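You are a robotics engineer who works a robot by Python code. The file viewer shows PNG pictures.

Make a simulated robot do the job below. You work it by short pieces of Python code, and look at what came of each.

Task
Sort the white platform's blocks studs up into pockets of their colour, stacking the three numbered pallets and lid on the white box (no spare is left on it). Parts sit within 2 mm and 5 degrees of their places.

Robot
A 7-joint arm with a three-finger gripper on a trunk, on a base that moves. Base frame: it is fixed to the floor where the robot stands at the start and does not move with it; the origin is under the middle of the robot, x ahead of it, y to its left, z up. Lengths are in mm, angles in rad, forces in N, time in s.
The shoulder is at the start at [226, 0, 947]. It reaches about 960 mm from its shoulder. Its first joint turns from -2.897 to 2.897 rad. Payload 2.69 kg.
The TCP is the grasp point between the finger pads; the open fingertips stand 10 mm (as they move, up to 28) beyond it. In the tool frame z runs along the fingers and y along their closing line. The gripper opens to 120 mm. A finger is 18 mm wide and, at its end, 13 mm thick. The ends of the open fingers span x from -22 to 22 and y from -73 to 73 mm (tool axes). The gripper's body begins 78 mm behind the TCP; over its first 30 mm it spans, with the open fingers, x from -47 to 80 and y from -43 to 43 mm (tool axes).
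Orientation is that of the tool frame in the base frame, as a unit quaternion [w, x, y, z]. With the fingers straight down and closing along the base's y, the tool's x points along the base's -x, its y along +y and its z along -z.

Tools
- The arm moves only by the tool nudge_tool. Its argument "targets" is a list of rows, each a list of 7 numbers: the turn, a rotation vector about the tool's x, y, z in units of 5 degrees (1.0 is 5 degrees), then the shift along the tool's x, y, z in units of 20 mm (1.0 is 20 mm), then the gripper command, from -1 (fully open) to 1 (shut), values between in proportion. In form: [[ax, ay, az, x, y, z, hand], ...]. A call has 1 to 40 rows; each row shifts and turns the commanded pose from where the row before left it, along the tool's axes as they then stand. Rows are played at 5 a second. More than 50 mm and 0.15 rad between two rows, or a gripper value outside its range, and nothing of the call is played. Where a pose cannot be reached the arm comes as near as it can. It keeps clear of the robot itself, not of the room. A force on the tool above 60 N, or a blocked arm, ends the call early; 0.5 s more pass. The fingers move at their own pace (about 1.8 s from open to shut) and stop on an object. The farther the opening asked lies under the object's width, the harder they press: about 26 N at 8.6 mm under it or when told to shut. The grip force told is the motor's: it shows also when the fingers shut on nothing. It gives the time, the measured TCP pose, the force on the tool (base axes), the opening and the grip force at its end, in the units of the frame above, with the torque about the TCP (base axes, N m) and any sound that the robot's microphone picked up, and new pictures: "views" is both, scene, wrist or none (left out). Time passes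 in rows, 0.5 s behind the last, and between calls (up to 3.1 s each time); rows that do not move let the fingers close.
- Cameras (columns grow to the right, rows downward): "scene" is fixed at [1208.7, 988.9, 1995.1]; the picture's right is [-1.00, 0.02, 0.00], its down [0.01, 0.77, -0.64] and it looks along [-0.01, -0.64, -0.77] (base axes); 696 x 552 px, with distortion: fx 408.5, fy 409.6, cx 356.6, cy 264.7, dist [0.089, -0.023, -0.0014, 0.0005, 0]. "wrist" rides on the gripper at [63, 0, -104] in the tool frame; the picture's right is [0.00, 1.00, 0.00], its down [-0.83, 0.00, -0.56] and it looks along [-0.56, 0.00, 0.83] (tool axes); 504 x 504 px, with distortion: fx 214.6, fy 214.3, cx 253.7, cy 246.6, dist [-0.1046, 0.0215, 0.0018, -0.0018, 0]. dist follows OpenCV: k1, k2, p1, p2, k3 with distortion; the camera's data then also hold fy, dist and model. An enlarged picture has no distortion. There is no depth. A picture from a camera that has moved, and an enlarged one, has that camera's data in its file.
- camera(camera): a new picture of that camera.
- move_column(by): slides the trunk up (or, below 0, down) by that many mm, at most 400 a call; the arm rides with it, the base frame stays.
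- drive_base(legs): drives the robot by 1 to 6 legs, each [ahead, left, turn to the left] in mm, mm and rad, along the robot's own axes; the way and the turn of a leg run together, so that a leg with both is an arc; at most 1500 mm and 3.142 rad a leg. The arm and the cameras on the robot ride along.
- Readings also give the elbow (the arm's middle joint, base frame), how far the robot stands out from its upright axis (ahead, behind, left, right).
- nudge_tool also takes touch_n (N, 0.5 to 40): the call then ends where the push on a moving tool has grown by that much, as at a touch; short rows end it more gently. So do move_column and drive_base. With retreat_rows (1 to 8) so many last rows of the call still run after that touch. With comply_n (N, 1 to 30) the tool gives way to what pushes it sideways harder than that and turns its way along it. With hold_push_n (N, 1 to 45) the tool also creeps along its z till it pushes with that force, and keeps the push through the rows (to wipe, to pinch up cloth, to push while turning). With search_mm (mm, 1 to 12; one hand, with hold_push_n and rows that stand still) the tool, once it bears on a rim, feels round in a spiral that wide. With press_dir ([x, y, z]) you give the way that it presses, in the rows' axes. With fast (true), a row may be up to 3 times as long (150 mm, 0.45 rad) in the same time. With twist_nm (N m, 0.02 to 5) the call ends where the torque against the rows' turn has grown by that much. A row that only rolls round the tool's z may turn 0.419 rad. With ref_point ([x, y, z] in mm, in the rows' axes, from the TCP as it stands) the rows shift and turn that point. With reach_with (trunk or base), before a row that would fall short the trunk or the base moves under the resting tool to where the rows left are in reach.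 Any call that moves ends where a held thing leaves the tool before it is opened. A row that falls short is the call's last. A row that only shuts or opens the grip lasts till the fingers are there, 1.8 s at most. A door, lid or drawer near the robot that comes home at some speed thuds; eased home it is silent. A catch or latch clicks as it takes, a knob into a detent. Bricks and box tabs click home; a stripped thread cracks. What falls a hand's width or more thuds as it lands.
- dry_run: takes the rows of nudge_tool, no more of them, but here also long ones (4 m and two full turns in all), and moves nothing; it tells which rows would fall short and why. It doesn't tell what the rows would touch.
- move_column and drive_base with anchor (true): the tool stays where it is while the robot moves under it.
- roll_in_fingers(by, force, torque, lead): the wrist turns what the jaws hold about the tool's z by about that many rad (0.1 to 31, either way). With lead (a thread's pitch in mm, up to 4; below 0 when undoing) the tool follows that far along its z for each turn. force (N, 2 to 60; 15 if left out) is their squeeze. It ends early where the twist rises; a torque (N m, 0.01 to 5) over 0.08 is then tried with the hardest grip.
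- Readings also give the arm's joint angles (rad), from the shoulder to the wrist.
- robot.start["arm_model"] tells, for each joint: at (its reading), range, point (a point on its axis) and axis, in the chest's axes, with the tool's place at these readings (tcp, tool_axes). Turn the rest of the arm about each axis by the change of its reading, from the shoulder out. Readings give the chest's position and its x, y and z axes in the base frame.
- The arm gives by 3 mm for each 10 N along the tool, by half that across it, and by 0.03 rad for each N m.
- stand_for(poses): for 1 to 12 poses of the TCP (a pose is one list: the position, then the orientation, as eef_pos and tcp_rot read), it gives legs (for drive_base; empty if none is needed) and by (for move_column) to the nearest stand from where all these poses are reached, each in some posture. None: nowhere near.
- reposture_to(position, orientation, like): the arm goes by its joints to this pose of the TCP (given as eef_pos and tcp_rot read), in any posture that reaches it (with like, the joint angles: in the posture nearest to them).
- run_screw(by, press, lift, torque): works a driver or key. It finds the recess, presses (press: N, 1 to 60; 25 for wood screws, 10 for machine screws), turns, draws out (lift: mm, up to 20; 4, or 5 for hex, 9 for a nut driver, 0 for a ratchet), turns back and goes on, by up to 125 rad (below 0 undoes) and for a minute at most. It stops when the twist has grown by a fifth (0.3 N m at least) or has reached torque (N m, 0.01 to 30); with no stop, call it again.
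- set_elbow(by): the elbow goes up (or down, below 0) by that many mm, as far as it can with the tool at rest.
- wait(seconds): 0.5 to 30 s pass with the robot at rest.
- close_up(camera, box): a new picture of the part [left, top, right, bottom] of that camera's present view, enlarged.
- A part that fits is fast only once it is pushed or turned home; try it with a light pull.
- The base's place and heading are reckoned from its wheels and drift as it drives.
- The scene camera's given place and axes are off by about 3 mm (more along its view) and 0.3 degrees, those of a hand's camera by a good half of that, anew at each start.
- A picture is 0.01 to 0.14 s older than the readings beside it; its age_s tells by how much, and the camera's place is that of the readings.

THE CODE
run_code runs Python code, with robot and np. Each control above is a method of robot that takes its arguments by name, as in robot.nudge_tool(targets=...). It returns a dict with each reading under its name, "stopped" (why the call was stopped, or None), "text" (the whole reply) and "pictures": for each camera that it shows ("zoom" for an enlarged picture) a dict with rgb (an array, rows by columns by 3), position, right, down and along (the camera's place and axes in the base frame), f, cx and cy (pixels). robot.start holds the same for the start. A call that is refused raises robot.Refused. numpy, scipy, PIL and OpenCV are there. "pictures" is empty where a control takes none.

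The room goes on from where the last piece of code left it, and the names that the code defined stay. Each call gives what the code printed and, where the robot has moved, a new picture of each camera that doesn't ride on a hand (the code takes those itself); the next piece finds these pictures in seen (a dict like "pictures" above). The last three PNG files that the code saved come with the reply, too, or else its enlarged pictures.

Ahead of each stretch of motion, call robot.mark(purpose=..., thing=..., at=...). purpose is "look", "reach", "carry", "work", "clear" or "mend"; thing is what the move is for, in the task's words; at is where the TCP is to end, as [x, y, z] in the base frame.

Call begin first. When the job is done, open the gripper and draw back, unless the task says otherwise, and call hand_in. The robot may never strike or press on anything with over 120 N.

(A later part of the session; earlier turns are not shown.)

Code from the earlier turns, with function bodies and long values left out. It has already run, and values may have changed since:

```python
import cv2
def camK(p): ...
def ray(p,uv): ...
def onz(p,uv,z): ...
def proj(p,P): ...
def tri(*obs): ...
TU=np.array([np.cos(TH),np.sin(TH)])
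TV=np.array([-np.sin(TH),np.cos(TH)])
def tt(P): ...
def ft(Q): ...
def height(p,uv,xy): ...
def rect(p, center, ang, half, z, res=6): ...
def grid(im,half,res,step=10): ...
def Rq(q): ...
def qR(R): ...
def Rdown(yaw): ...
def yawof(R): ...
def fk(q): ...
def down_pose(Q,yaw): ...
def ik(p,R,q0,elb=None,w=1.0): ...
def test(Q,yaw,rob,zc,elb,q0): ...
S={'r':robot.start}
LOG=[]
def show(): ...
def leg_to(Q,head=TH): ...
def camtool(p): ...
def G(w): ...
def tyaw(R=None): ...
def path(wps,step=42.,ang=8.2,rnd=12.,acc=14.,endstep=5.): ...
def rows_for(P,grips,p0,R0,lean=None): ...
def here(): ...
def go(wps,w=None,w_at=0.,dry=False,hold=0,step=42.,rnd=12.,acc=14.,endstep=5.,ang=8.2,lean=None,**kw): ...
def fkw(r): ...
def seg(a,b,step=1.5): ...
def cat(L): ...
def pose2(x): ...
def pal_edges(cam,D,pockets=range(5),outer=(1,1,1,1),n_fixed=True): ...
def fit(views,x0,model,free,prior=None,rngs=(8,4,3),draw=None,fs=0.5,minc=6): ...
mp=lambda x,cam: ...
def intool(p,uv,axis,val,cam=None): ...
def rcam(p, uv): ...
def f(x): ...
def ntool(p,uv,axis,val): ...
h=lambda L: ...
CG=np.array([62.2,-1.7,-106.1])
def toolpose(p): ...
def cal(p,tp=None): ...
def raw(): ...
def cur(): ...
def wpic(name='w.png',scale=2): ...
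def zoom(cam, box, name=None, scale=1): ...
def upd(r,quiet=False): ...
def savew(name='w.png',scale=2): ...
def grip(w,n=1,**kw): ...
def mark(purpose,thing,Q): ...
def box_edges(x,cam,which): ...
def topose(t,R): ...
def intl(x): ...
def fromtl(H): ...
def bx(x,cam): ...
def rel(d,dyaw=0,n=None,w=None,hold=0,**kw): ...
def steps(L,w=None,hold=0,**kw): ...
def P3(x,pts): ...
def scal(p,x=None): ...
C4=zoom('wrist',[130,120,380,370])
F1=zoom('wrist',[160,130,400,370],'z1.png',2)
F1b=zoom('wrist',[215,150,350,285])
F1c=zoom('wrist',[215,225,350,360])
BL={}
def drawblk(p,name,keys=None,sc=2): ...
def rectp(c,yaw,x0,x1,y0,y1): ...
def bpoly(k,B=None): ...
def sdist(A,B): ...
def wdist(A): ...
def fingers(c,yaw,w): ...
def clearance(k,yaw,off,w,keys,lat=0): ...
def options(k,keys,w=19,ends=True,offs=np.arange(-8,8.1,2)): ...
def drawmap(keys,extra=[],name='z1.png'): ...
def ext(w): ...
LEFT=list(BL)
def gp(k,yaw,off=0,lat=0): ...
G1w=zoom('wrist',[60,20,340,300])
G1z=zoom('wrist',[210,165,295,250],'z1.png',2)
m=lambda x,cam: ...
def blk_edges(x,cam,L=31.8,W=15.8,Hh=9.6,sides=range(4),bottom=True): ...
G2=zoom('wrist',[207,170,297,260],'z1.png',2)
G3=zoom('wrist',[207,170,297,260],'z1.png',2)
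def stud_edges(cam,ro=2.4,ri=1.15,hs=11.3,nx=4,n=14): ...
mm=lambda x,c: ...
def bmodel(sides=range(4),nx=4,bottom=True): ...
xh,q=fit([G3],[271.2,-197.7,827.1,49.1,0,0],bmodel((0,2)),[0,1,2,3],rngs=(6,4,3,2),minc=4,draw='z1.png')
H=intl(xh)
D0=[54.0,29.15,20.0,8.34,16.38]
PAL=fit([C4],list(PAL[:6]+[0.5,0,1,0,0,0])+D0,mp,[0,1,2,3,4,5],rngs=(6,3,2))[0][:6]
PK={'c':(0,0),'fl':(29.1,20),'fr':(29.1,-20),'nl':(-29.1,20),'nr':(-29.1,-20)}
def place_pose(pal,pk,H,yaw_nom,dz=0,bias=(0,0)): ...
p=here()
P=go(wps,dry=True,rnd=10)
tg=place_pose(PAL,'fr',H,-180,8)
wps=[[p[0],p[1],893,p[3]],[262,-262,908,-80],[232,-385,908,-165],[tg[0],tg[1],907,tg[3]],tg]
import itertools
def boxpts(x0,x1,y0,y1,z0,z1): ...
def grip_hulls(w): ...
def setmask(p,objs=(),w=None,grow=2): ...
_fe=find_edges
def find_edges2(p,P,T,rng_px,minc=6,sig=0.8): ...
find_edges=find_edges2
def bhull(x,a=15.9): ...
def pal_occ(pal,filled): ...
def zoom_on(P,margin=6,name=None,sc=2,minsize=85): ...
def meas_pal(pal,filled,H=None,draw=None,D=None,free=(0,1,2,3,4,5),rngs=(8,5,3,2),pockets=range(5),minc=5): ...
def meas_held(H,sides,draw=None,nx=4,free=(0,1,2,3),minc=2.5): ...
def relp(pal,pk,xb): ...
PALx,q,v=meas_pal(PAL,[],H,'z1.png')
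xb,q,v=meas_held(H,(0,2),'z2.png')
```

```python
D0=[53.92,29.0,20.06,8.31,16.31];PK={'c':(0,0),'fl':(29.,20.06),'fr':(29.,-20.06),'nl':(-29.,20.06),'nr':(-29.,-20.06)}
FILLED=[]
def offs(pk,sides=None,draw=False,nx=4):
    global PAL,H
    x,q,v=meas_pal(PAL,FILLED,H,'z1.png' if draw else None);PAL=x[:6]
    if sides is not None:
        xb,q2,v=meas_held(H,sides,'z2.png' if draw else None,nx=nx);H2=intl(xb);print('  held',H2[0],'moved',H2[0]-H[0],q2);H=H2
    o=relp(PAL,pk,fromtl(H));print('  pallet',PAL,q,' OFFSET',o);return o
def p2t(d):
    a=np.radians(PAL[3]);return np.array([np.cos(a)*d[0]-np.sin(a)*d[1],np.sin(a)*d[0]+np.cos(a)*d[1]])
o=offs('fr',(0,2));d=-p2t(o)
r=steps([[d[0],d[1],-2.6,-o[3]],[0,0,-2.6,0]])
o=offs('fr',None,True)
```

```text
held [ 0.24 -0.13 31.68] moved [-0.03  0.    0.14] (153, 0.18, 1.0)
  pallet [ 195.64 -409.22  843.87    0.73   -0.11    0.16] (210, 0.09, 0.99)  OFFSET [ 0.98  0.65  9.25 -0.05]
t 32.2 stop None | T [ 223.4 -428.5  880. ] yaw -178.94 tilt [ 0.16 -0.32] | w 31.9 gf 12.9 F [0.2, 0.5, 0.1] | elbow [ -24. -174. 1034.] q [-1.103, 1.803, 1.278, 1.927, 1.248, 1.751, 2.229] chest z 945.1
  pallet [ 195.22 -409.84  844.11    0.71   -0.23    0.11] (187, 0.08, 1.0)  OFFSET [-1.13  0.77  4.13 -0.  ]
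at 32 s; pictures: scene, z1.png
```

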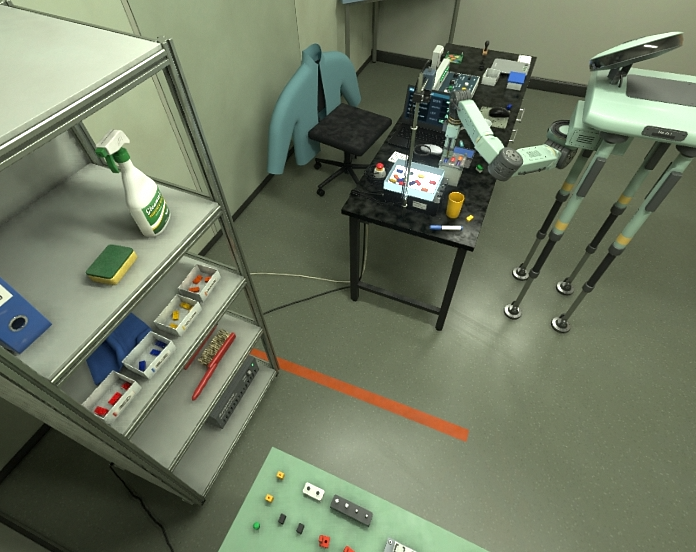

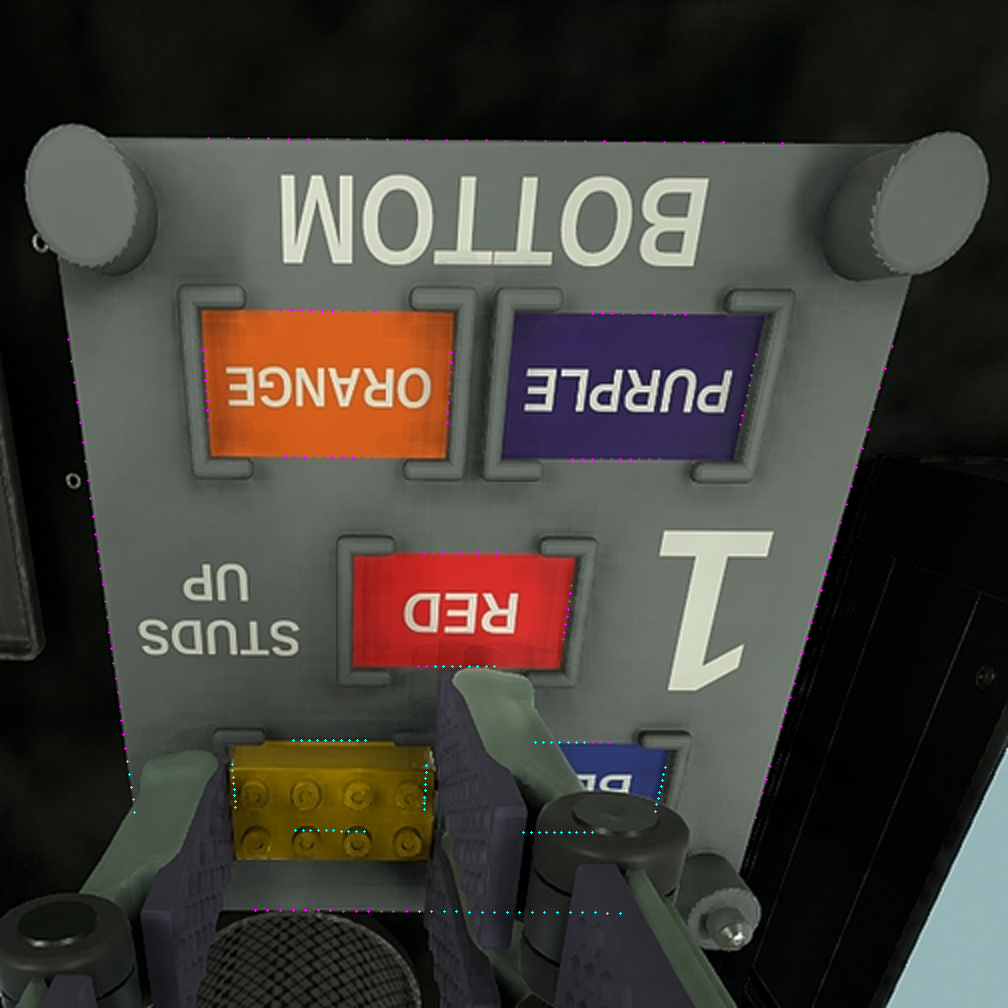

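```python
def fkT(r):
    x,y,hd=r['robot x, y, heading'];t,R,_=fk(r['joint angles']);C=np.array(LOG[1]['chest axes']).T
    return tt(np.array([241.6,-424.5,r['chest position'][2]])+C@t)
for r in LOG[1:]:
    c=r['cam'];tp=toolpose(dict(c))
    cg=np.array(c['position'])-tp[1]@CG
    print(r['time'],'fk',fkT(r),'eef-fk',tt(r['eef_pos'])-fkT(r),'cam-fk',tt(cg)-fkT(r),'chest',r['chest position'],r['trunk travel left (down, up)'],r['robot x, y, heading'])
```

```text
Traceback (most recent call last):
  File "code47", line 5, in <module>
    c=r['cam'];tp=toolpose(dict(c))
      ~^^^^^^^
KeyError: 'cam'
at 32 s; pictures: none, as the robot has not moved
```

```python
for r in LOG[1:]:
    if 'cam' not in r: continue
    c=r['cam'];tp=toolpose(dict(c))
    cg=np.array(c['position'])-tp[1]@CG
    print(r['time'],'fk',fkT(r),'eef-fk',tt(r['eef_pos'])-fkT(r),'cam-fk',tt(cg)-fkT(r),'chest',r['chest position'],r['trunk travel left (down, up)'],r['robot x, y, heading'],r['joint angles'])
```

```text
10.5 fk [  65.89 -421.98  757.66] eef-fk [-0.6  -0.88  0.34] cam-fk [-1.02  0.98 -0.19] chest [240.9, -424.6, 945.8] [-524.0, 89.0] [124.9, -375.7, -0.411] [-1.44, 1.649, 1.421, 2.525, 1.405, 1.595, 2.208]
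11.7 fk [  65.89 -421.98  757.76] eef-fk [-0.74 -1.05  0.54] cam-fk [-1.09  0.92  0.03] chest [240.8, -424.6, 945.9] [-524.0, 89.0] [124.9, -375.7, -0.411] [-1.44, 1.649, 1.421, 2.525, 1.405, 1.595, 2.208]
13.5 fk [  99.68 -410.79  887.29] eef-fk [-0.95  0.27  0.91] cam-fk [-1.46  0.08  0.69] chest [241.3, -424.0, 946.9] [-524.0, 89.0] [124.9, -375.7, -0.411] [-1.401, 1.817, 1.122, 2.285, 1.084, 1.731, 2.143]
15.2 fk [ 197.75 -408.96  863.23] eef-fk [-0.17 -0.26 -0.23] cam-fk [-1.    0.27 -1.24] chest [241.7, -424.4, 946.3] [-524.0, 89.0] [124.9, -375.7, -0.411] [-1.206, 1.812, 1.302, 2.025, 1.236, 1.7, 2.258]
17.1 fk [ 197.48 -410.4   852.27] eef-fk [-0.35 -0.32  0.83] cam-fk [-1.04  0.83 -1.34] chest [241.7, -424.4, 946.3] [-523.0, 90.0] [124.9, -375.7, -0.411] [-1.206, 1.799, 1.321, 2.04, 1.255, 1.684, 2.251]
17.9 fk [ 197.37 -409.58  852.27] eef-fk [-0.52 -0.72  0.83] cam-fk [-2.2   0.45 -1.51] chest [241.7, -424.4, 946.3] [-523.0, 90.0] [124.9, -375.7, -0.411] [-1.208, 1.799, 1.321, 2.04, 1.255, 1.684, 2.243]
20.1 fk [ 244.83 -239.74  910.18] eef-fk [-0.97  0.15  0.32] cam-fk [-0.94  1.47 -2.31] chest [241.7, -424.3, 946.6] [-523.0, 90.0] [124.9, -375.7, -0.411] [-1.319, 1.848, 1.319, 1.613, 1.271, 1.801, 2.77]
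24.5 fk [ 274.21 -196.19  872.89] eef-fk [ 0.21 -0.62  1.71] cam-fk [-0.78 -2.3   1.44] chest [241.2, -424.4, 945.4] [-523.0, 90.0] [124.9, -375.7, -0.411] [-1.293, 1.96, 1.571, 1.475, 1.183, 1.604, 0.52]
25.7 fk [ 270.98 -196.59  857.97] eef-fk [-0.03  1.01  1.13] cam-fk [-0.45 -2.92  0.51] chest [241.2, -424.4, 945.4] [-523.0, 90.0] [124.9, -375.7, -0.411] [-1.304, 1.943, 1.583, 1.504, 1.197, 1.583, 0.511]
26.5 fk [ 270.44 -195.62  857.97] eef-fk [0.52 0.05 1.13] cam-fk [ 0.06 -3.79  0.5 ] chest [241.2, -424.4, 945.4] [-523.0, 90.0] [124.9, -375.7, -0.411] [-1.306, 1.943, 1.583, 1.504, 1.197, 1.583, 0.511]
31.6 fk [ 226.08 -428.56  884.21] eef-fk [1.01 1.12 0.69] cam-fk [-1.15  0.03  0.49] chest [242.4, -425.0, 945.1] [-523.0, 90.0] [124.9, -375.7, -0.411] [-1.096, 1.808, 1.272, 1.913, 1.243, 1.758, 2.236]
32.2 fk [ 223.77 -427.99  879.38] eef-fk [-0.59 -0.48  0.92] cam-fk [-0.11 -0.56  0.31] chest [242.4, -425.0, 945.1] [-523.0, 90.0] [124.9, -375.7, -0.411] [-1.103, 1.803, 1.278, 1.927, 1.248, 1.751, 2.229]
at 32 s; pictures: none, as the robot has not moved
```

```python
old=S['w']['position'].copy();S['w']=wpic(None);print(S['w']['position']-old,S['w']['age_s'])
o=offs('fr',(0,2),True)
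print(S['r']['text'])
```

```text
[0. 0. 0.] 0.042
  held [ 0.29 -0.1  31.5 ] moved [ 0.05  0.03 -0.18] (150, 0.17, 1.0)
  pallet [ 195.21 -409.84  844.09    0.71   -0.24    0.06] (187, 0.08, 1.0)  OFFSET [-1.16  0.79  4.29 -0.01]
time: 32.2
eef_pos: [749.0, -600.1, 880.3]
tcp_rot: [0.001, 0.193, 0.981, -0.002]
contact_force: [0.2, 0.5, 0.1]
torque: [-0.03, 0.01, 0.01]
width: 31.9
gripper_force: 12.9
joint angles: [-1.103, 1.803, 1.278, 1.927, 1.248, 1.751, 2.229]
elbow: [623.0, -268.6, 1034.1]
joints allow a turn about the tool's z of: [0.698, -5.411]
trunk travel left (down, up): [-523.0, 90.0]
robot x, y, heading: [124.9, -375.7, -0.411]
stands out: [712.0, 306.0, 364.0, 306.0]
chest position: [242.4, -425.0, 945.1]
chest axes: [[0.9162, -0.4008, 0.0], [0.4008, 0.9162, 0.0], [0.0, 0.0, 1.0]]
at 32 s; pictures: z1.png, z2.png
```

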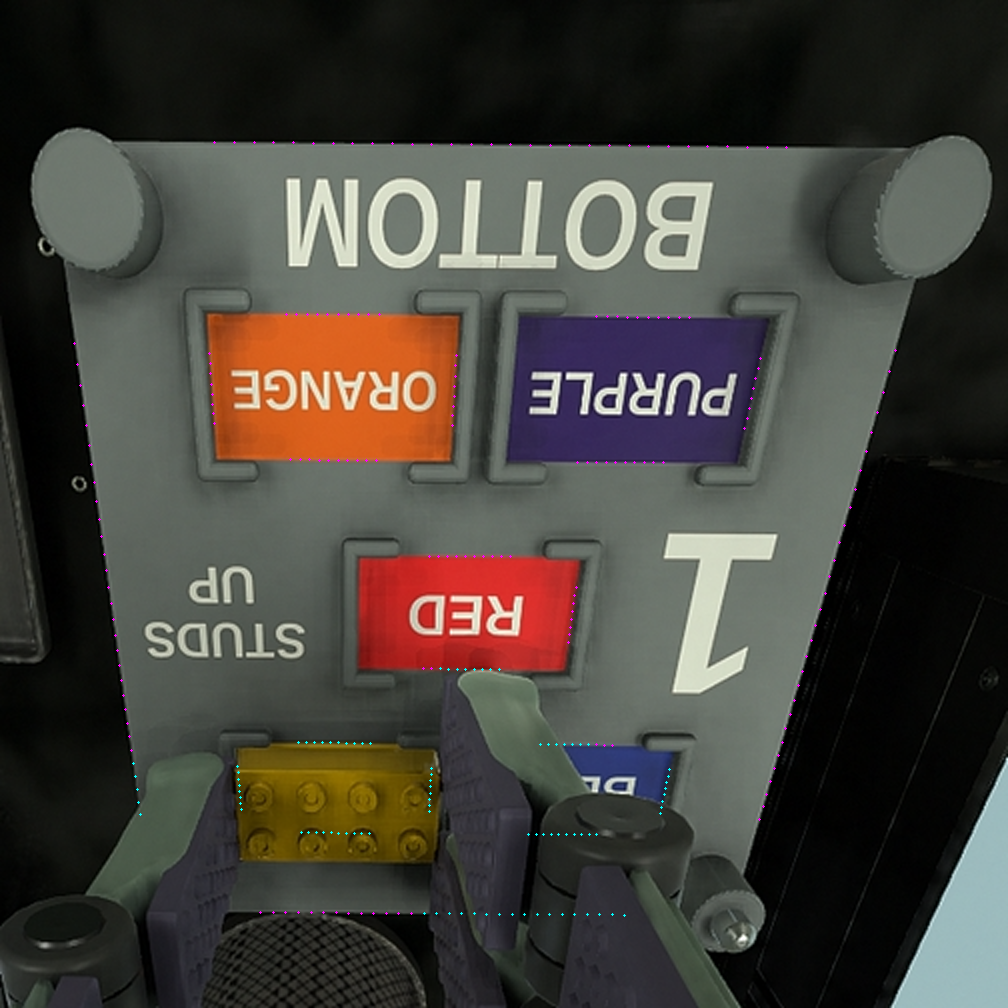

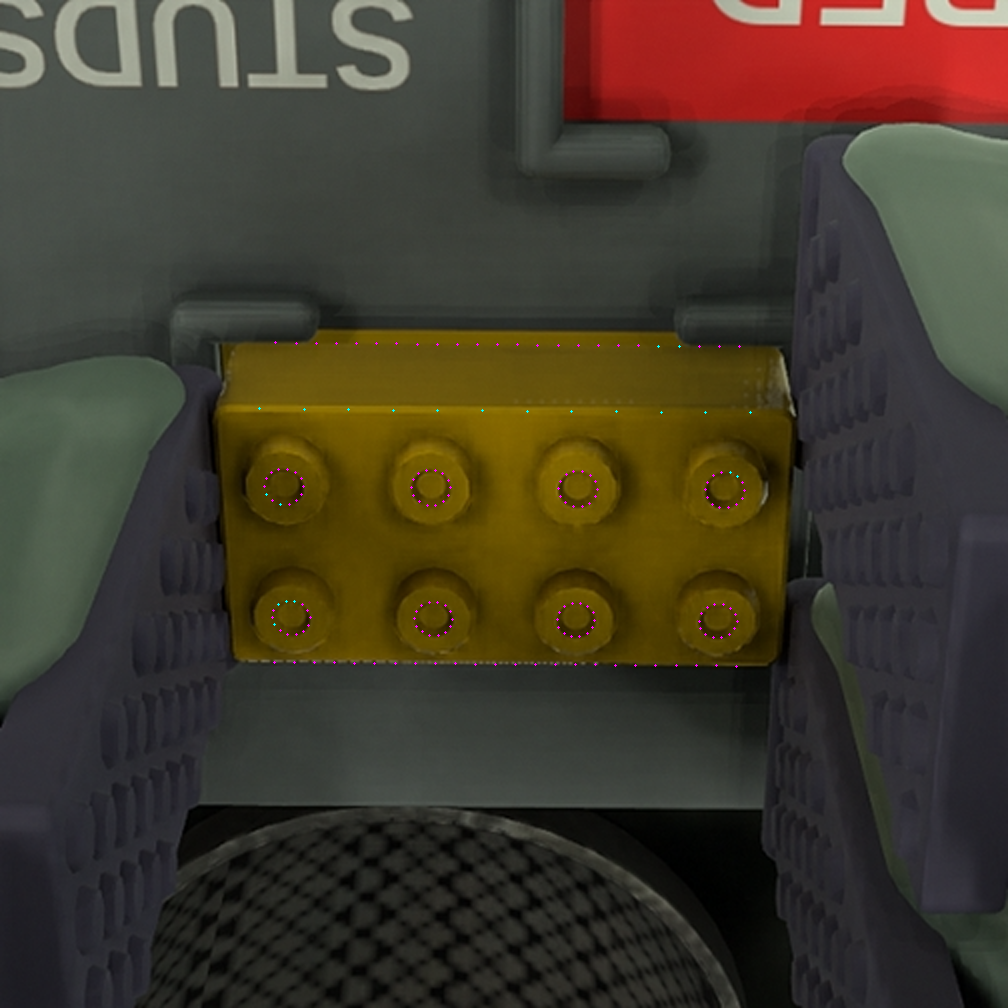

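```python
d=-p2t(o);q0=np.array(S['r']['joint angles']);f0=fkT(S['r'])
r=steps([[d[0],d[1],-0.5,0]],hold=1)
o1=offs('fr');print('asked',d,'got',o1-o,'fk',fkT(S['r'])-f0,(np.array(S['r']['joint angles'])-q0)*1000);o=o1
```

```text
t 32.7 stop None | T [ 224.7 -430.5  878.2] yaw -178.92 tilt [ 0.1  -0.23] | w 31.9 gf 12.0 F [-0.1, 0.2, -0.5] | elbow [ -22. -176. 1038.] q [-1.096, 1.801, 1.281, 1.922, 1.25, 1.749, 2.229] chest z 945.1
  pallet [ 194.76 -410.32  843.53    0.77   -0.21    0.06] (198, 0.08, 1.0)  OFFSET [ 0.51 -0.74  3.07 -0.05]
asked [ 1.17 -0.78] got [ 1.67 -1.53 -1.22 -0.04] fk [ 1.91 -2.   -1.02] [ 7. -2.  3. -5.  2. -2.  0.]
at 33 s; pictures: scene, 131_zoom.png
```

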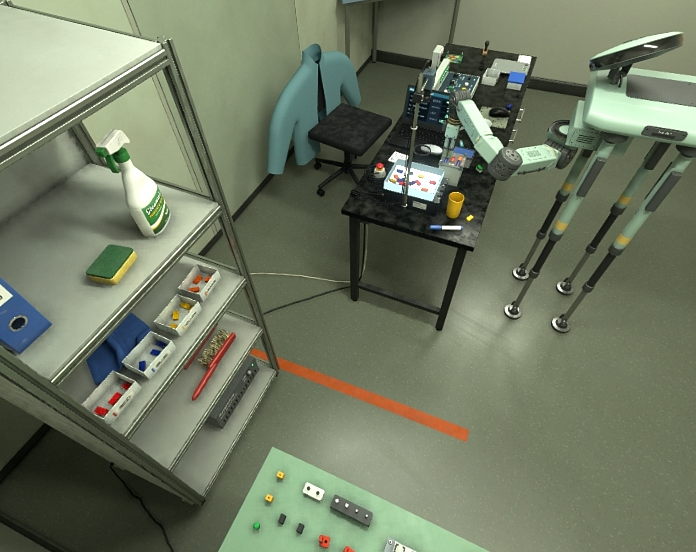

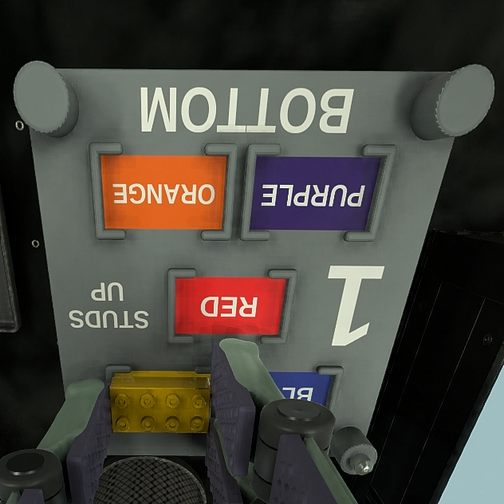

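```python
q0=np.array(S['r']['joint angles']);f0=fkT(S['r'])
r=steps([[-0.1,0.2,-1,0]]+[[0,0,-1,0]]*3,touch_n=3)
o1=offs('fr',(0,2),True);print('got',o1-o,'fk',fkT(S['r'])-f0,(np.array(S['r']['joint angles'])-q0)*1000);o=o1
```

```text
t 33.8 stop None | T [ 225.1 -429.2  875.4] yaw -178.92 tilt [ 0.1  -0.16] | w 31.9 gf 12.9 F [-0.7, 1.8, 2.4] | elbow [ -23. -176. 1036.] q [-1.094, 1.799, 1.286, 1.925, 1.255, 1.745, 2.225] chest z 945.2
  held [ 0.26 -0.12 31.62] moved [-0.03 -0.02  0.12] (150, 0.17, 0.99)
  pallet [ 195.46 -409.33  843.55    0.44   -0.17    0.11] (186, 0.07, 1.0)  OFFSET [ 0.32 -0.26  0.2   0.3 ]
got [-0.19  0.48 -2.87  0.35] fk [ 0.43 -0.88 -2.49] [ 2. -2.  5.  3.  5. -4. -4.]
at 34 s; pictures: scene, z1.png, z2.png
```

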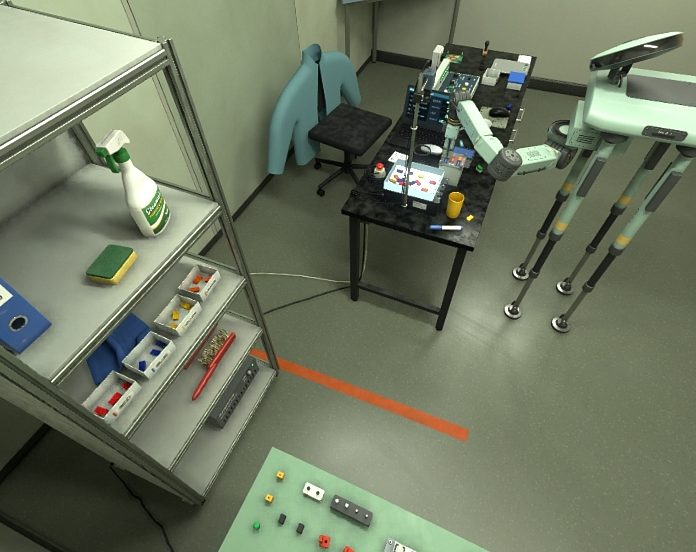

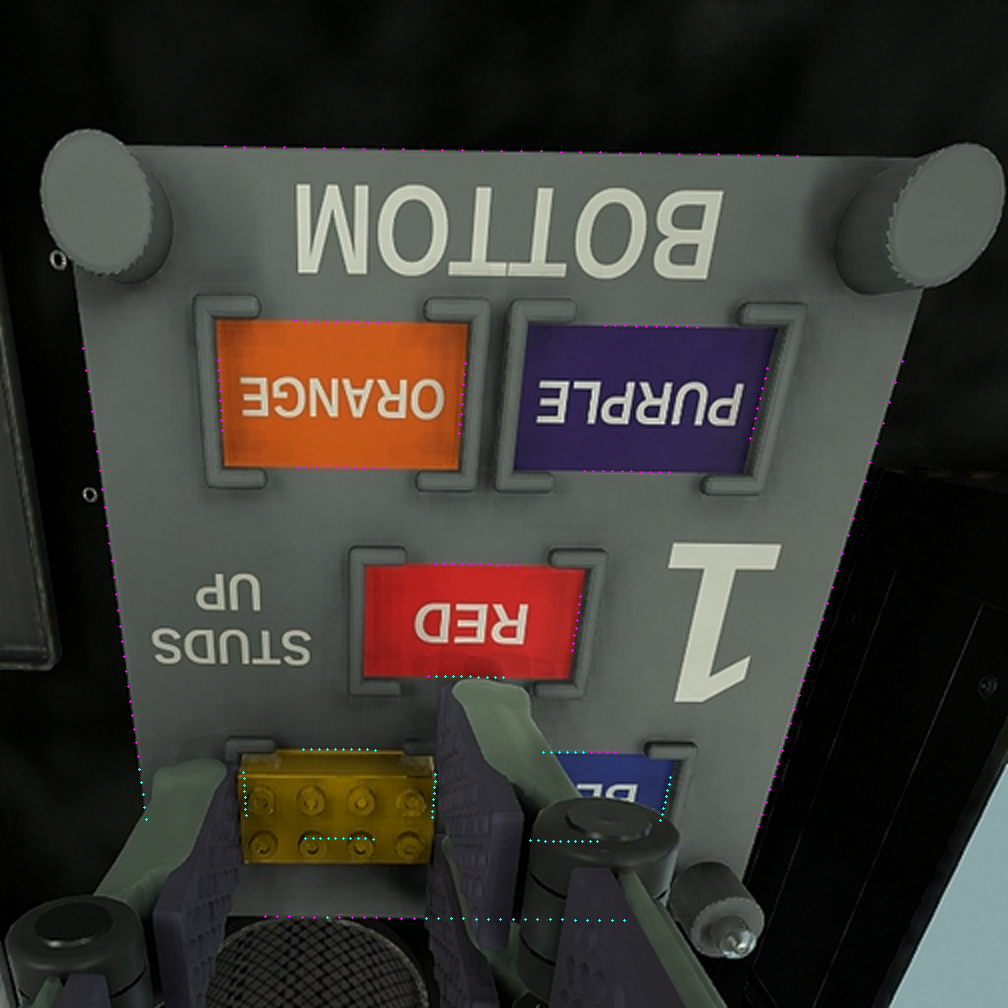

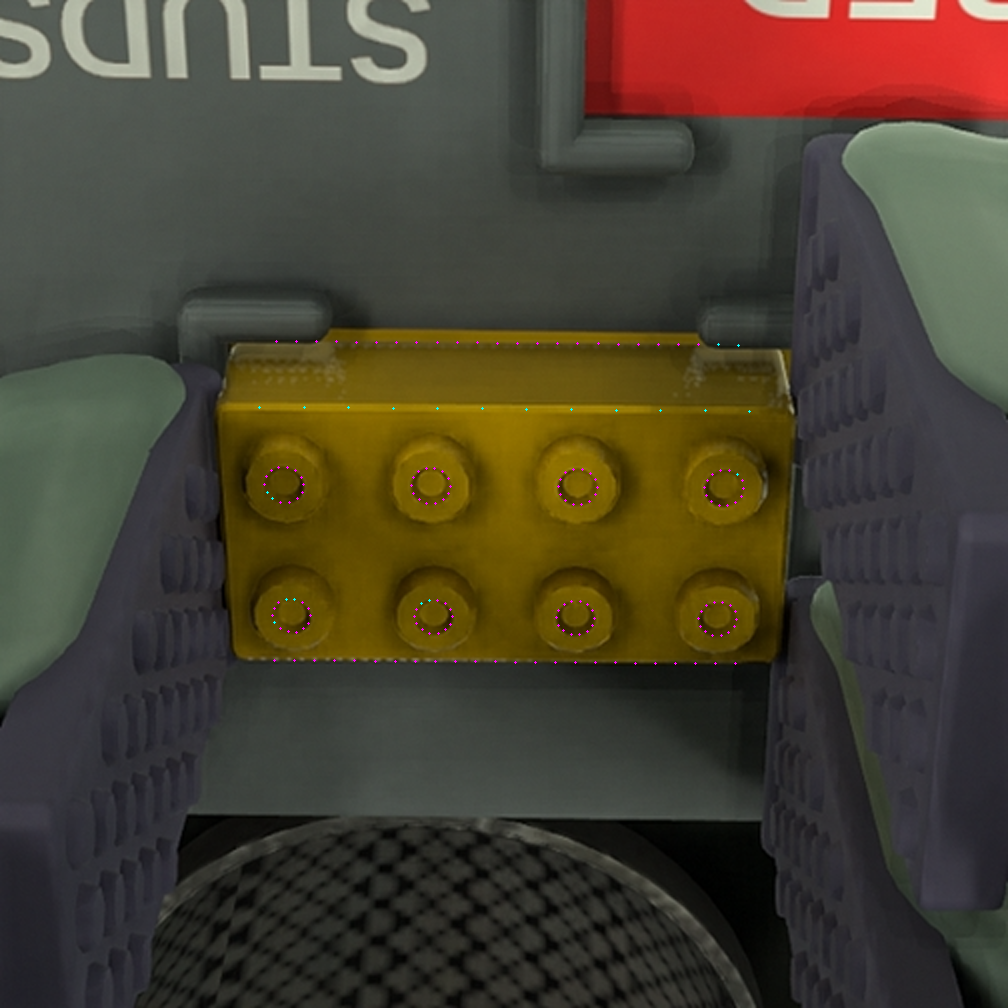

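```python
ZP=827.5;LEFT.remove('Y3')
for k in LEFT:
    m_=(lambda x,cam:blk_edges(x,cam,15.6,15.5)) if k=='G' else (lambda x,cam:blk_edges(x,cam,31.6,15.5))
    x=BL[k].copy();c=tt(F1b['position']);x[:2]=c[:2]+(x[:2]-c[:2])*(c[2]-826.6-5)/(c[2]-x[2]-5);x[2]=826.6
    BL[k],q=fit([F1b,F1c],x,m_,[0,1,3],rngs=(3,2.5),minc=10);BL[k][2]=ZP
    if k in ('R3','P','C','O3','Y1','R2','B3','B2'):
        x,q=fit([G1w],BL[k]+[-1,-.5,.6,0,0,0],m_,[0,1,3],rngs=(6,4,3),minc=10);print(k,BL[k][:4],(x-BL[k])[:4],q)
fl=tt(onz(F1,h([(109,148),(896,160),(690,777),(208,772)]),826.6));print(fl)
WALL=np.array([[213.5,-297],[214.5,-129.],[427,-129.5],[426.8,-299.]])
for off in (-8,-9,-10,-11): print(off,clearance('R3',BL['R3'][3]-180,off,20,LEFT))
drawmap(LEFT,[fingers(gp('R3',BL['R3'][3]-180,-10),BL['R3'][3]-180,20),fingers(gp('P',BL['P'][3]-180,10),BL['P'][3]-180,20)])
```

```text
R3 [ 298.97 -207.45  827.5   137.6 ] [-0.88 -1.1   0.6  -0.11] (76, 0.14, 0.99)
P [ 324.37 -194.47  827.5    47.6 ] [-1.04 -1.17  0.6  -0.11] (76, 0.1, 1.0)
C [ 351.31 -206.61  827.5   137.14] [-1.08 -1.41  0.6  -0.35] (76, 0.09, 1.0)
R2 [ 360.75 -173.79  827.5     8.16] [-1.52 -1.25  0.6   0.1 ] (87, 0.1, 0.99)
O3 [ 320.41 -153.27  827.5   -14.87] [-0.96 -1.34  0.6  -0.12] (88, 0.1, 1.0)
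B3 [ 381.17 -153.81  827.5   -11.66] [-1.7  -1.4   0.6  -0.01] (83, 0.15, 0.98)
B2 [ 376.86 -194.06  827.5    46.45] [-1.18 -0.65  0.6   0.07] (66, 0.29, 0.97)
Y1 [ 299.32 -253.77  827.5    -3.18] [-0.91 -0.77  0.6  -0.02] (76, 0.18, 1.0)
[[ 219.49 -296.64  826.6 ]
 [ 220.89 -128.24  826.6 ]
 [ 427.15 -129.3   826.6 ]
 [ 426.87 -299.3   826.6 ]]
-8 (np.float64(1.1082432291731104), 'P')
-9 (np.float64(2.1082432291731146), 'P')
-10 (np.float64(3.1082432291731177), 'P')
-11 (np.float64(4.108243229173102), 'P')
at 34 s; pictures: z1.png
```

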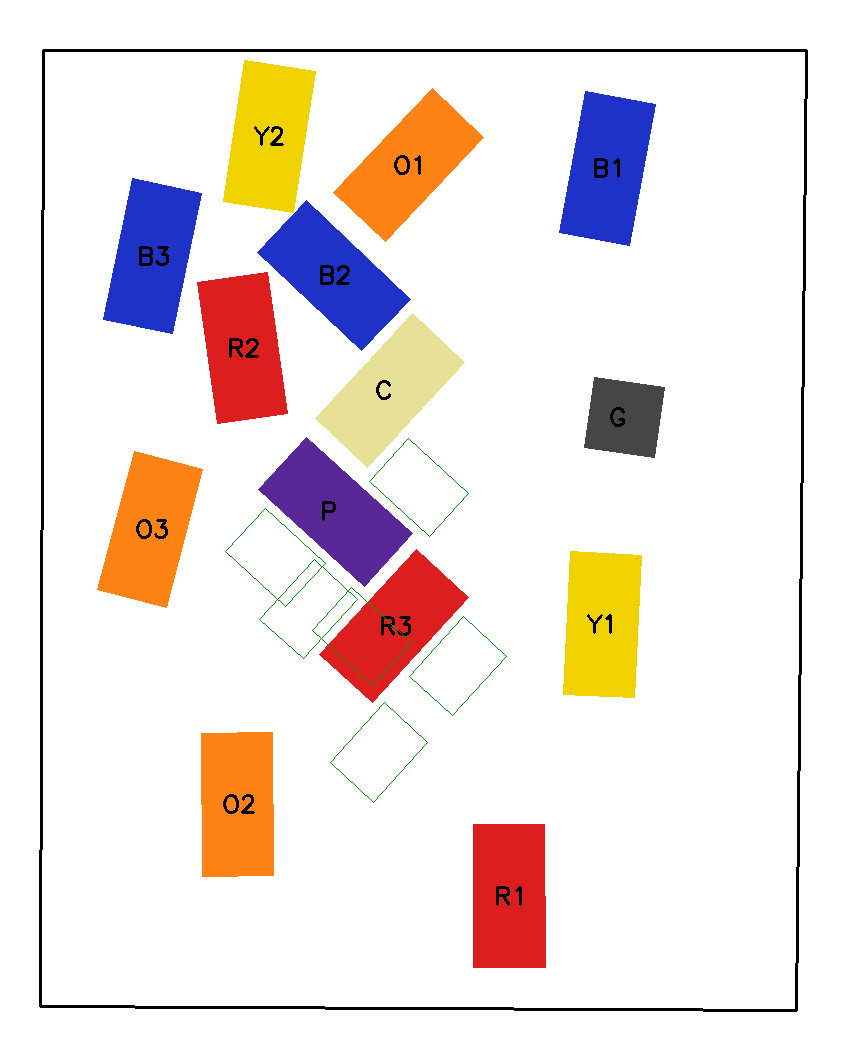

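```python
def to_pick(k,yaw,off,w,thing,zt=908,lat=0,hover=7,shift=(-0.7,-0.6),via=None,dry=False):
    c=gp(k,yaw,off,lat)+shift;p=here();tg=[c[0],c[1],ZP+9.6+hover+ext(w),yaw]
    zs=max(zt,PAL[2]+22+10+28)
    a=np.array([p[0],p[1]]);L=np.linalg.norm(c-a)
    def at(v): f=np.clip((v-a[1])/(c[1]-a[1]),0,1);return list(a+f*(c-a)),p[3]+f*(yaw-p[3])
    wps=[[p[0],p[1],zs-3,p[3]]]
    q,y=at(-318);wps.append(q+[zs,y])
    if zs>zt+1: q,y=at(min(-275,c[1]-8));wps.append(q+[zt,y])
    wps+=[[c[0],c[1],zt-6,yaw],tg]
    if via is not None: wps=via(wps)
    mark('reach',thing,[c[0],c[1],ZP+9.6-4+27])
    return go(wps,w=w,w_at=1.0,rnd=9,acc=12,endstep=4,dry=dry)
def meas_blk(k,draw=None,nx=4,rngs=(22,12,6,3,2),hide=True,x0=None):
    x0=(BL[k] if x0 is None else x0).copy();a=15.9 if nx==4 else 7.9
    v=zoom_on(bhull(x0,a),12)
    occ=[]
    cam=v['position']
    for j in LEFT:
        if j!=k and np.linalg.norm(ft(BL[j][:3])[:2]-cam[:2])<np.linalg.norm(ft(x0[:3])[:2]-cam[:2]) and np.linalg.norm(BL[j][:2]-x0[:2])<50: occ.append(bhull(BL[j]+np.r_[x0[:3]-BL[k][:3],0,0,0],7.9 if j=='G' else 15.9))
    setmask(v,occ,grow=0)
    # coarse search by edge strength, then the fit
    im=cv2.GaussianBlur(v['rgb'].astype(np.float32),(0,0),1.2);gx=cv2.Sobel(im,cv2.CV_32F,1,0);gy=cv2.Sobel(im,cv2.CV_32F,0,1)
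    t,R=pose2(x0);P,T=bmodel(nx=nx)(x0,R.T@(cam-t));best=(-1,None)
    for du in np.arange(-3.5,3.6,.35):
        for dv in np.arange(-3.5,3.6,.35):
            xx=x0+[du,dv,0,0,0,0];t,R=pose2(xx);W=P@R.T+t;uv=proj(v,W);tt_=proj(v,W+.2*T@R.T)-uv;tt_/=np.linalg.norm(tt_,axis=1,keepdims=True)
            i=np.clip(np.round(uv).astype(int),0,503);g=np.linalg.norm(gx[i[:,1],i[:,0]]*-tt_[:,1:2]+gy[i[:,1],i[:,0]]*tt_[:,0:1],axis=1)
            s=(np.sqrt(g)*(v['mask'][i[:,1],i[:,0]]==0)).sum()
            if s>best[0]: best=(s,xx)
    x,q=fit([v],best[1],bmodel(nx=nx),[0,1,2,3],prior={2:1.5},rngs=(6,4,3,2),minc=3,draw=draw)
    print('  block',k,x[:4],q,'vs map',(x-BL[k])[:4],'in tool',intl(x)[0]);return x
mark('clear','yellow block',list(here()[:2])+[905])
r=grip(36.5)
FILLED=['fr']
yaw=BL['R3'][3]-180
r=to_pick('R3',yaw,-9,21.5,'red block')
savew()
xk=meas_blk('R3','z1.png')
```

```text
t 34.4 stop None | T [ 224.7 -429.2  875. ] yaw -178.99 tilt [ 0.03 -0.11] | w 36.4 gf 0.0 F [-0.2, 0.8, 1.3] | elbow [ -23. -176. 1036.] q [-1.094, 1.799, 1.288, 1.925, 1.255, 1.745, 2.225] chest z 945.1
t 39.1 stop None | T [ 291.9 -202.9  872.3] yaw -42.47 tilt [-0.21 -0.  ] | w 21.2 gf 0.1 F [-0.2, -0.1, -0.6] | elbow [ -66. -164. 1079.] q [-1.23, 1.946, 1.583, 1.412, 1.196, 1.62, 0.55] chest z 947.5
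  block R3 [ 297.62 -208.17  827.67  137.4 ] (185, 0.22, 0.98) vs map [-1.35 -0.72  0.17 -0.2 ] in tool [ 7.8  -0.11 44.61]
at 39 s; pictures: scene, w.png, z1.png
```

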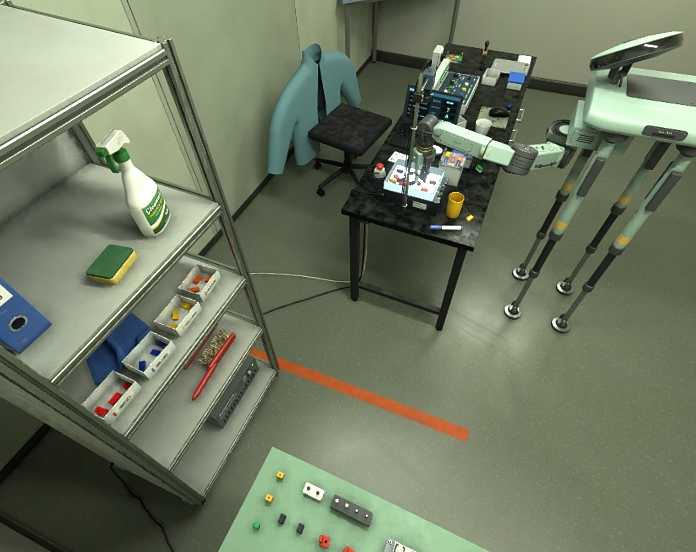

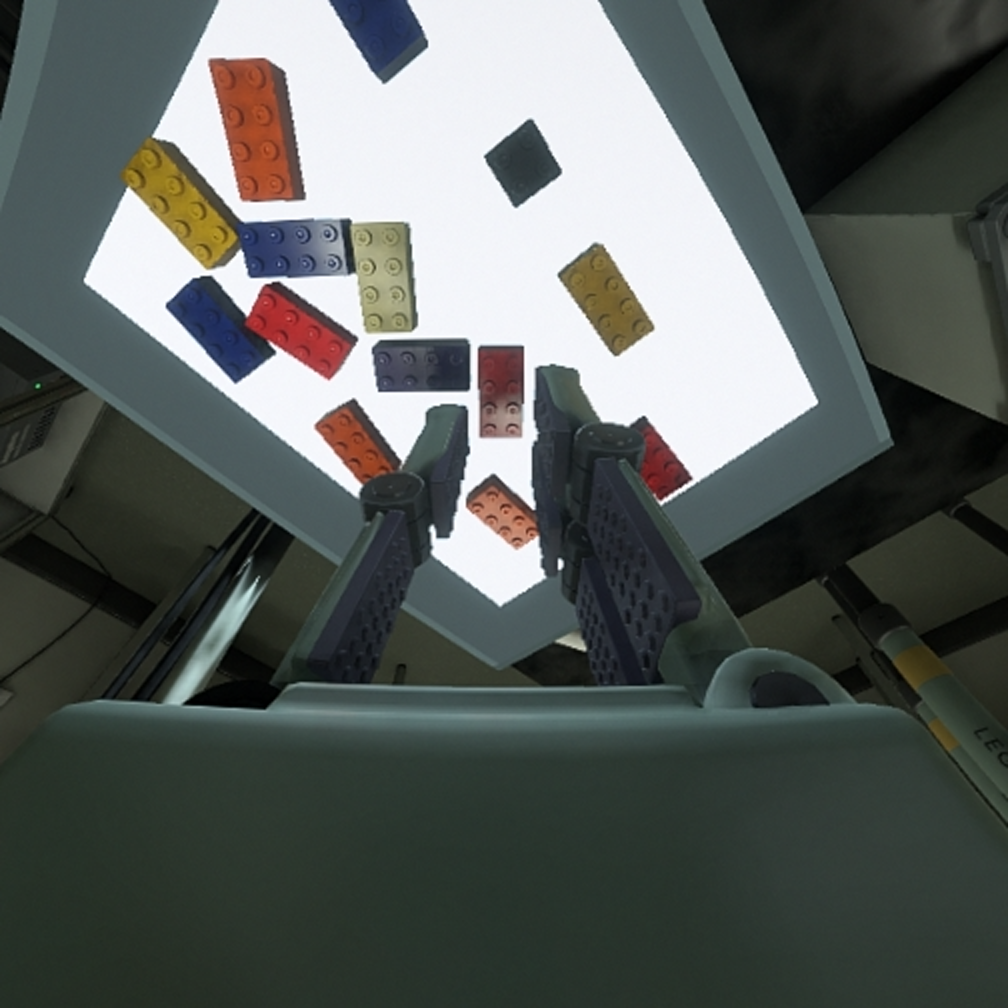

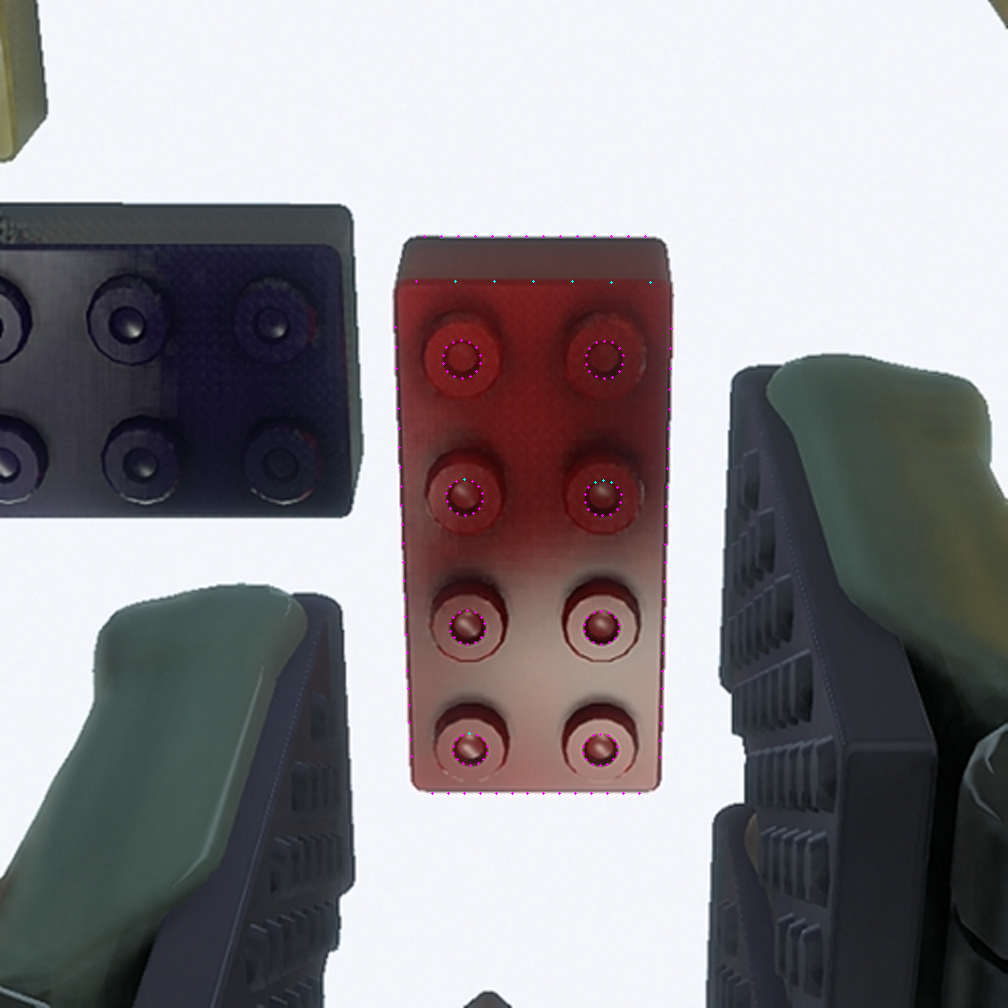

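```python
def descend(k,xk,off,depth,wg=15.8,lat=0,nx=4,touch=3,dyaw=True):
    t,Rr=intl(xk);p,R=cur()
    d=R@(t-np.array([-off,-lat,ext(wg)+9.6-depth]));d=np.r_[d[:2]@TU,d[:2]@TV,d[2]]
    dy=(xk[3]-tyaw()+45)%90-45
    if not dyaw or abs(dy)<0.4: dy=0
    n=max(int(np.ceil(-d[2]/4.2)),2);q0=np.array(S['r']['joint angles'])
    L=[[d[0]*(0.7,0.3,0)[min(i,2)],d[1]*(0.7,0.3,0)[min(i,2)],d[2]/n,dy*(1,0,0)[min(i,2)]] for i in range(n)]
    r=steps(L,touch_n=touch)
    x=meas_blk(k,'z1.png',nx=nx,x0=xk);t2=intl(x)[0]
    print('  asked',d,'error in tool',t2-np.array([-off,-lat,ext(wg)+9.6-depth]),'depth %.2f'%(ext(wg)+9.6-t2[2]));return x
xk=descend('R3',xk,-9,4.2)
```

```text
t 40.2 stop None | T [ 291.6 -202.8  860. ] yaw -42.56 tilt [-0.13  0.11] | w 21.2 gf 0.0 F [-0.5, 0.4, -0.6] | elbow [ -68. -160. 1076.] q [-1.239, 1.93, 1.595, 1.433, 1.21, 1.599, 0.543] chest z 947.5
  block R3 [ 298.56 -208.62  828.76  137.4 ] (172, 0.23, 0.99) vs map [-0.41 -1.18  1.26 -0.19] in tool [ 9.19 -0.47 31.2 ]
  asked [ -0.85   0.87 -12.16] error in tool [ 0.19 -0.47 -1.24] depth 5.44
at 40 s; pictures: scene, z1.png
```

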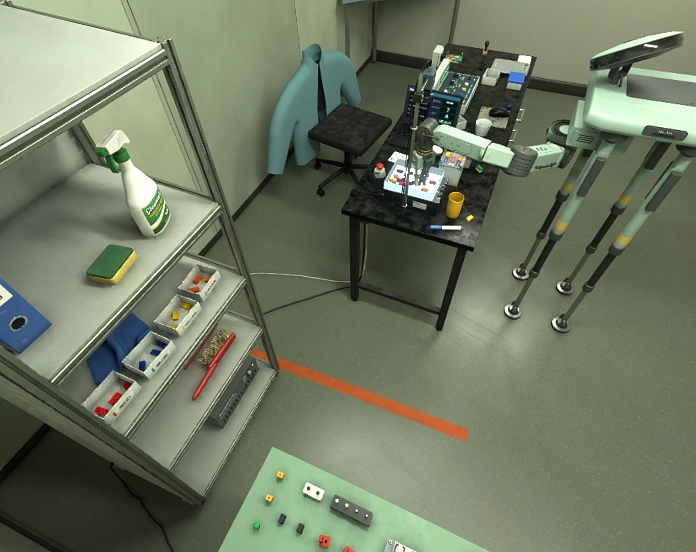

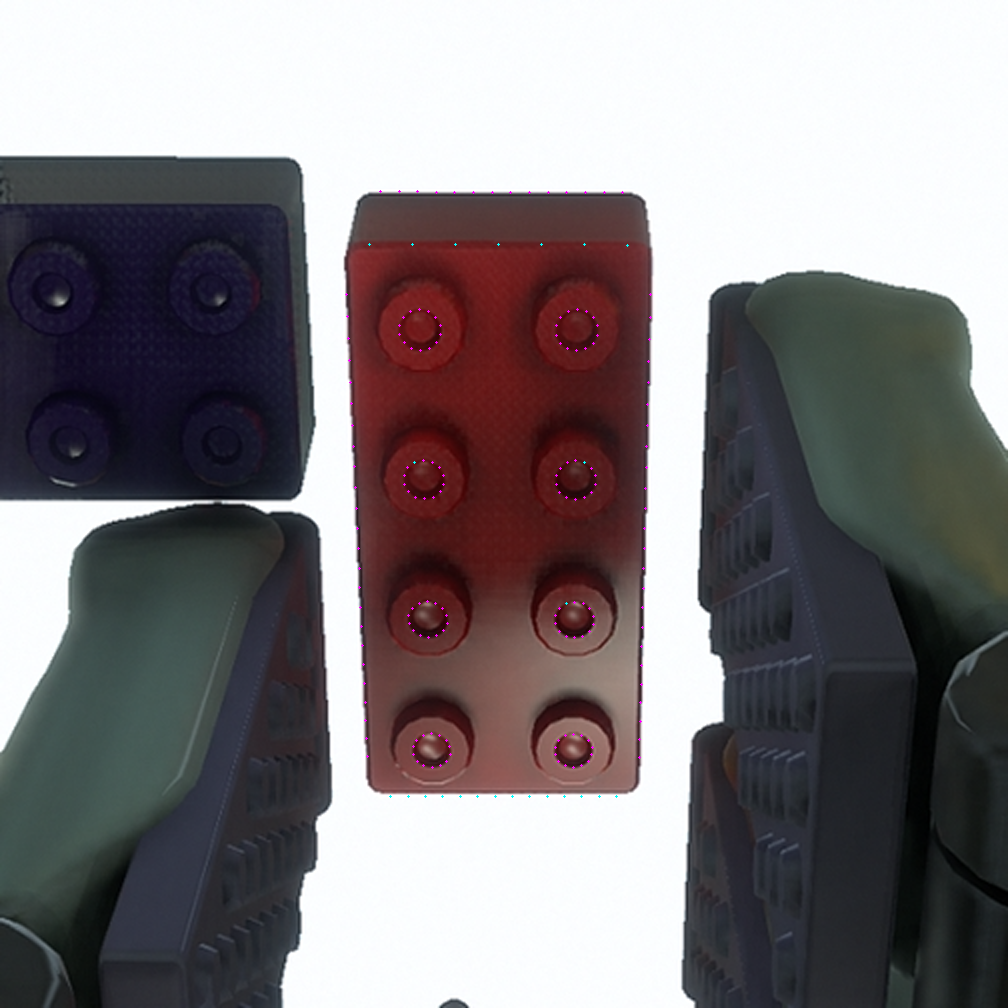

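```python
def blk_round(cam,L=31.8,W=15.8,Hh=9.6,r=0.5,sides=range(4),bl=0.0):
    S_=np.array([(1,1),(-1,1),(-1,-1),(1,-1)]);C=S_*[L/2-r,W/2-r];C0=S_*[15.9 if L>20 else 7.9,7.9];N=np.array([(0,1),(-1,0),(0,-1),(1,0)]);o=[]
    for i in sides:
        A,B=C[i],C[(i+1)%4];n=24 if (i%2==0 and L>20) else 14
        d=(cam[:2]-C0[i])@N[i];z=r if d>0 else Hh-r
        nn=np.array([cam[2]-z,-d]);nn/=np.linalg.norm(nn);off=np.r_[N[i]*nn[0],nn[1]]*(r-bl)
        A3,B3=np.r_[A,z]+off,np.r_[B,z]+off
        o.append((A3+np.linspace(.05,.95,n)[:,None]*(B3-A3),np.tile((B3-A3)/np.linalg.norm(B3-A3),(n,1))))
    return cat(o)
vv=zoom_on(bhull(xk),12);setmask(vv,grow=0)
mm=lambda x,c:cat([blk_round(c,r=x[6],bl=x[7]),stud_edges(c,None,x[8],x[9])])
for v,xx in ((vv,xk),(G2,[271.65,-197.24,827.25,49.08,0,0]),(G1z,[271.95,-197.31,828.45,49.08,0,0])):
    print(fit([v],list(xx)+[.5,0.05,1.06,11.3],mm,[0,1,2,3,6,7,8,9],rngs=(5,4,3,3),minc=3))
    print('   ',fit([v],list(xx)+[.5,0.07,1.06,11.3],mm,[0,1,2,3],rngs=(5,4,3,3),minc=3))
r=grip(10.5)
G3=zoom_on(bhull(xk),12,'z1.png')
```

```text
(array([ 298.55, -208.66,  828.78,  137.41,    0.  ,    0.  ,    0.44,    0.03,    1.06,   11.36]), (184, 0.09, 0.97))
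    (array([ 298.66, -208.77,  829.19,  137.4 ,    0.  ,    0.  ,    0.5 ,    0.07,    1.06,   11.3 ]), (183, 0.16, 0.97))
(array([ 271.65, -197.24,  827.08,   49.11,    0.  ,    0.  ,    0.36,    0.02,    1.06,   11.47]), (179, 0.09, 0.98))
    (array([ 271.77, -197.35,  827.59,   49.11,    0.  ,    0.  ,    0.5 ,    0.07,    1.06,   11.3 ]), (180, 0.16, 0.91))
(array([ 271.96, -197.32,  828.48,   49.08,    0.  ,    0.  ,    0.3 ,    0.04,    1.07,   11.32]), (185, 0.08, 0.96))
    (array([ 272.1 , -197.44,  828.91,   49.07,    0.  ,    0.  ,    0.5 ,    0.07,    1.06,   11.3 ]), (184, 0.2, 0.98))
t 41.0 stop None | T [ 291.7 -202.5  859.9] yaw -42.55 tilt [-0.14  0.11] | w 16.1 gf 13.0 F [-0.4, -0.5, 0.9] | elbow [ -68. -160. 1076.] q [-1.239, 1.93, 1.595, 1.431, 1.21, 1.599, 0.543] chest z 947.5
at 41 s; pictures: scene, z1.png
```

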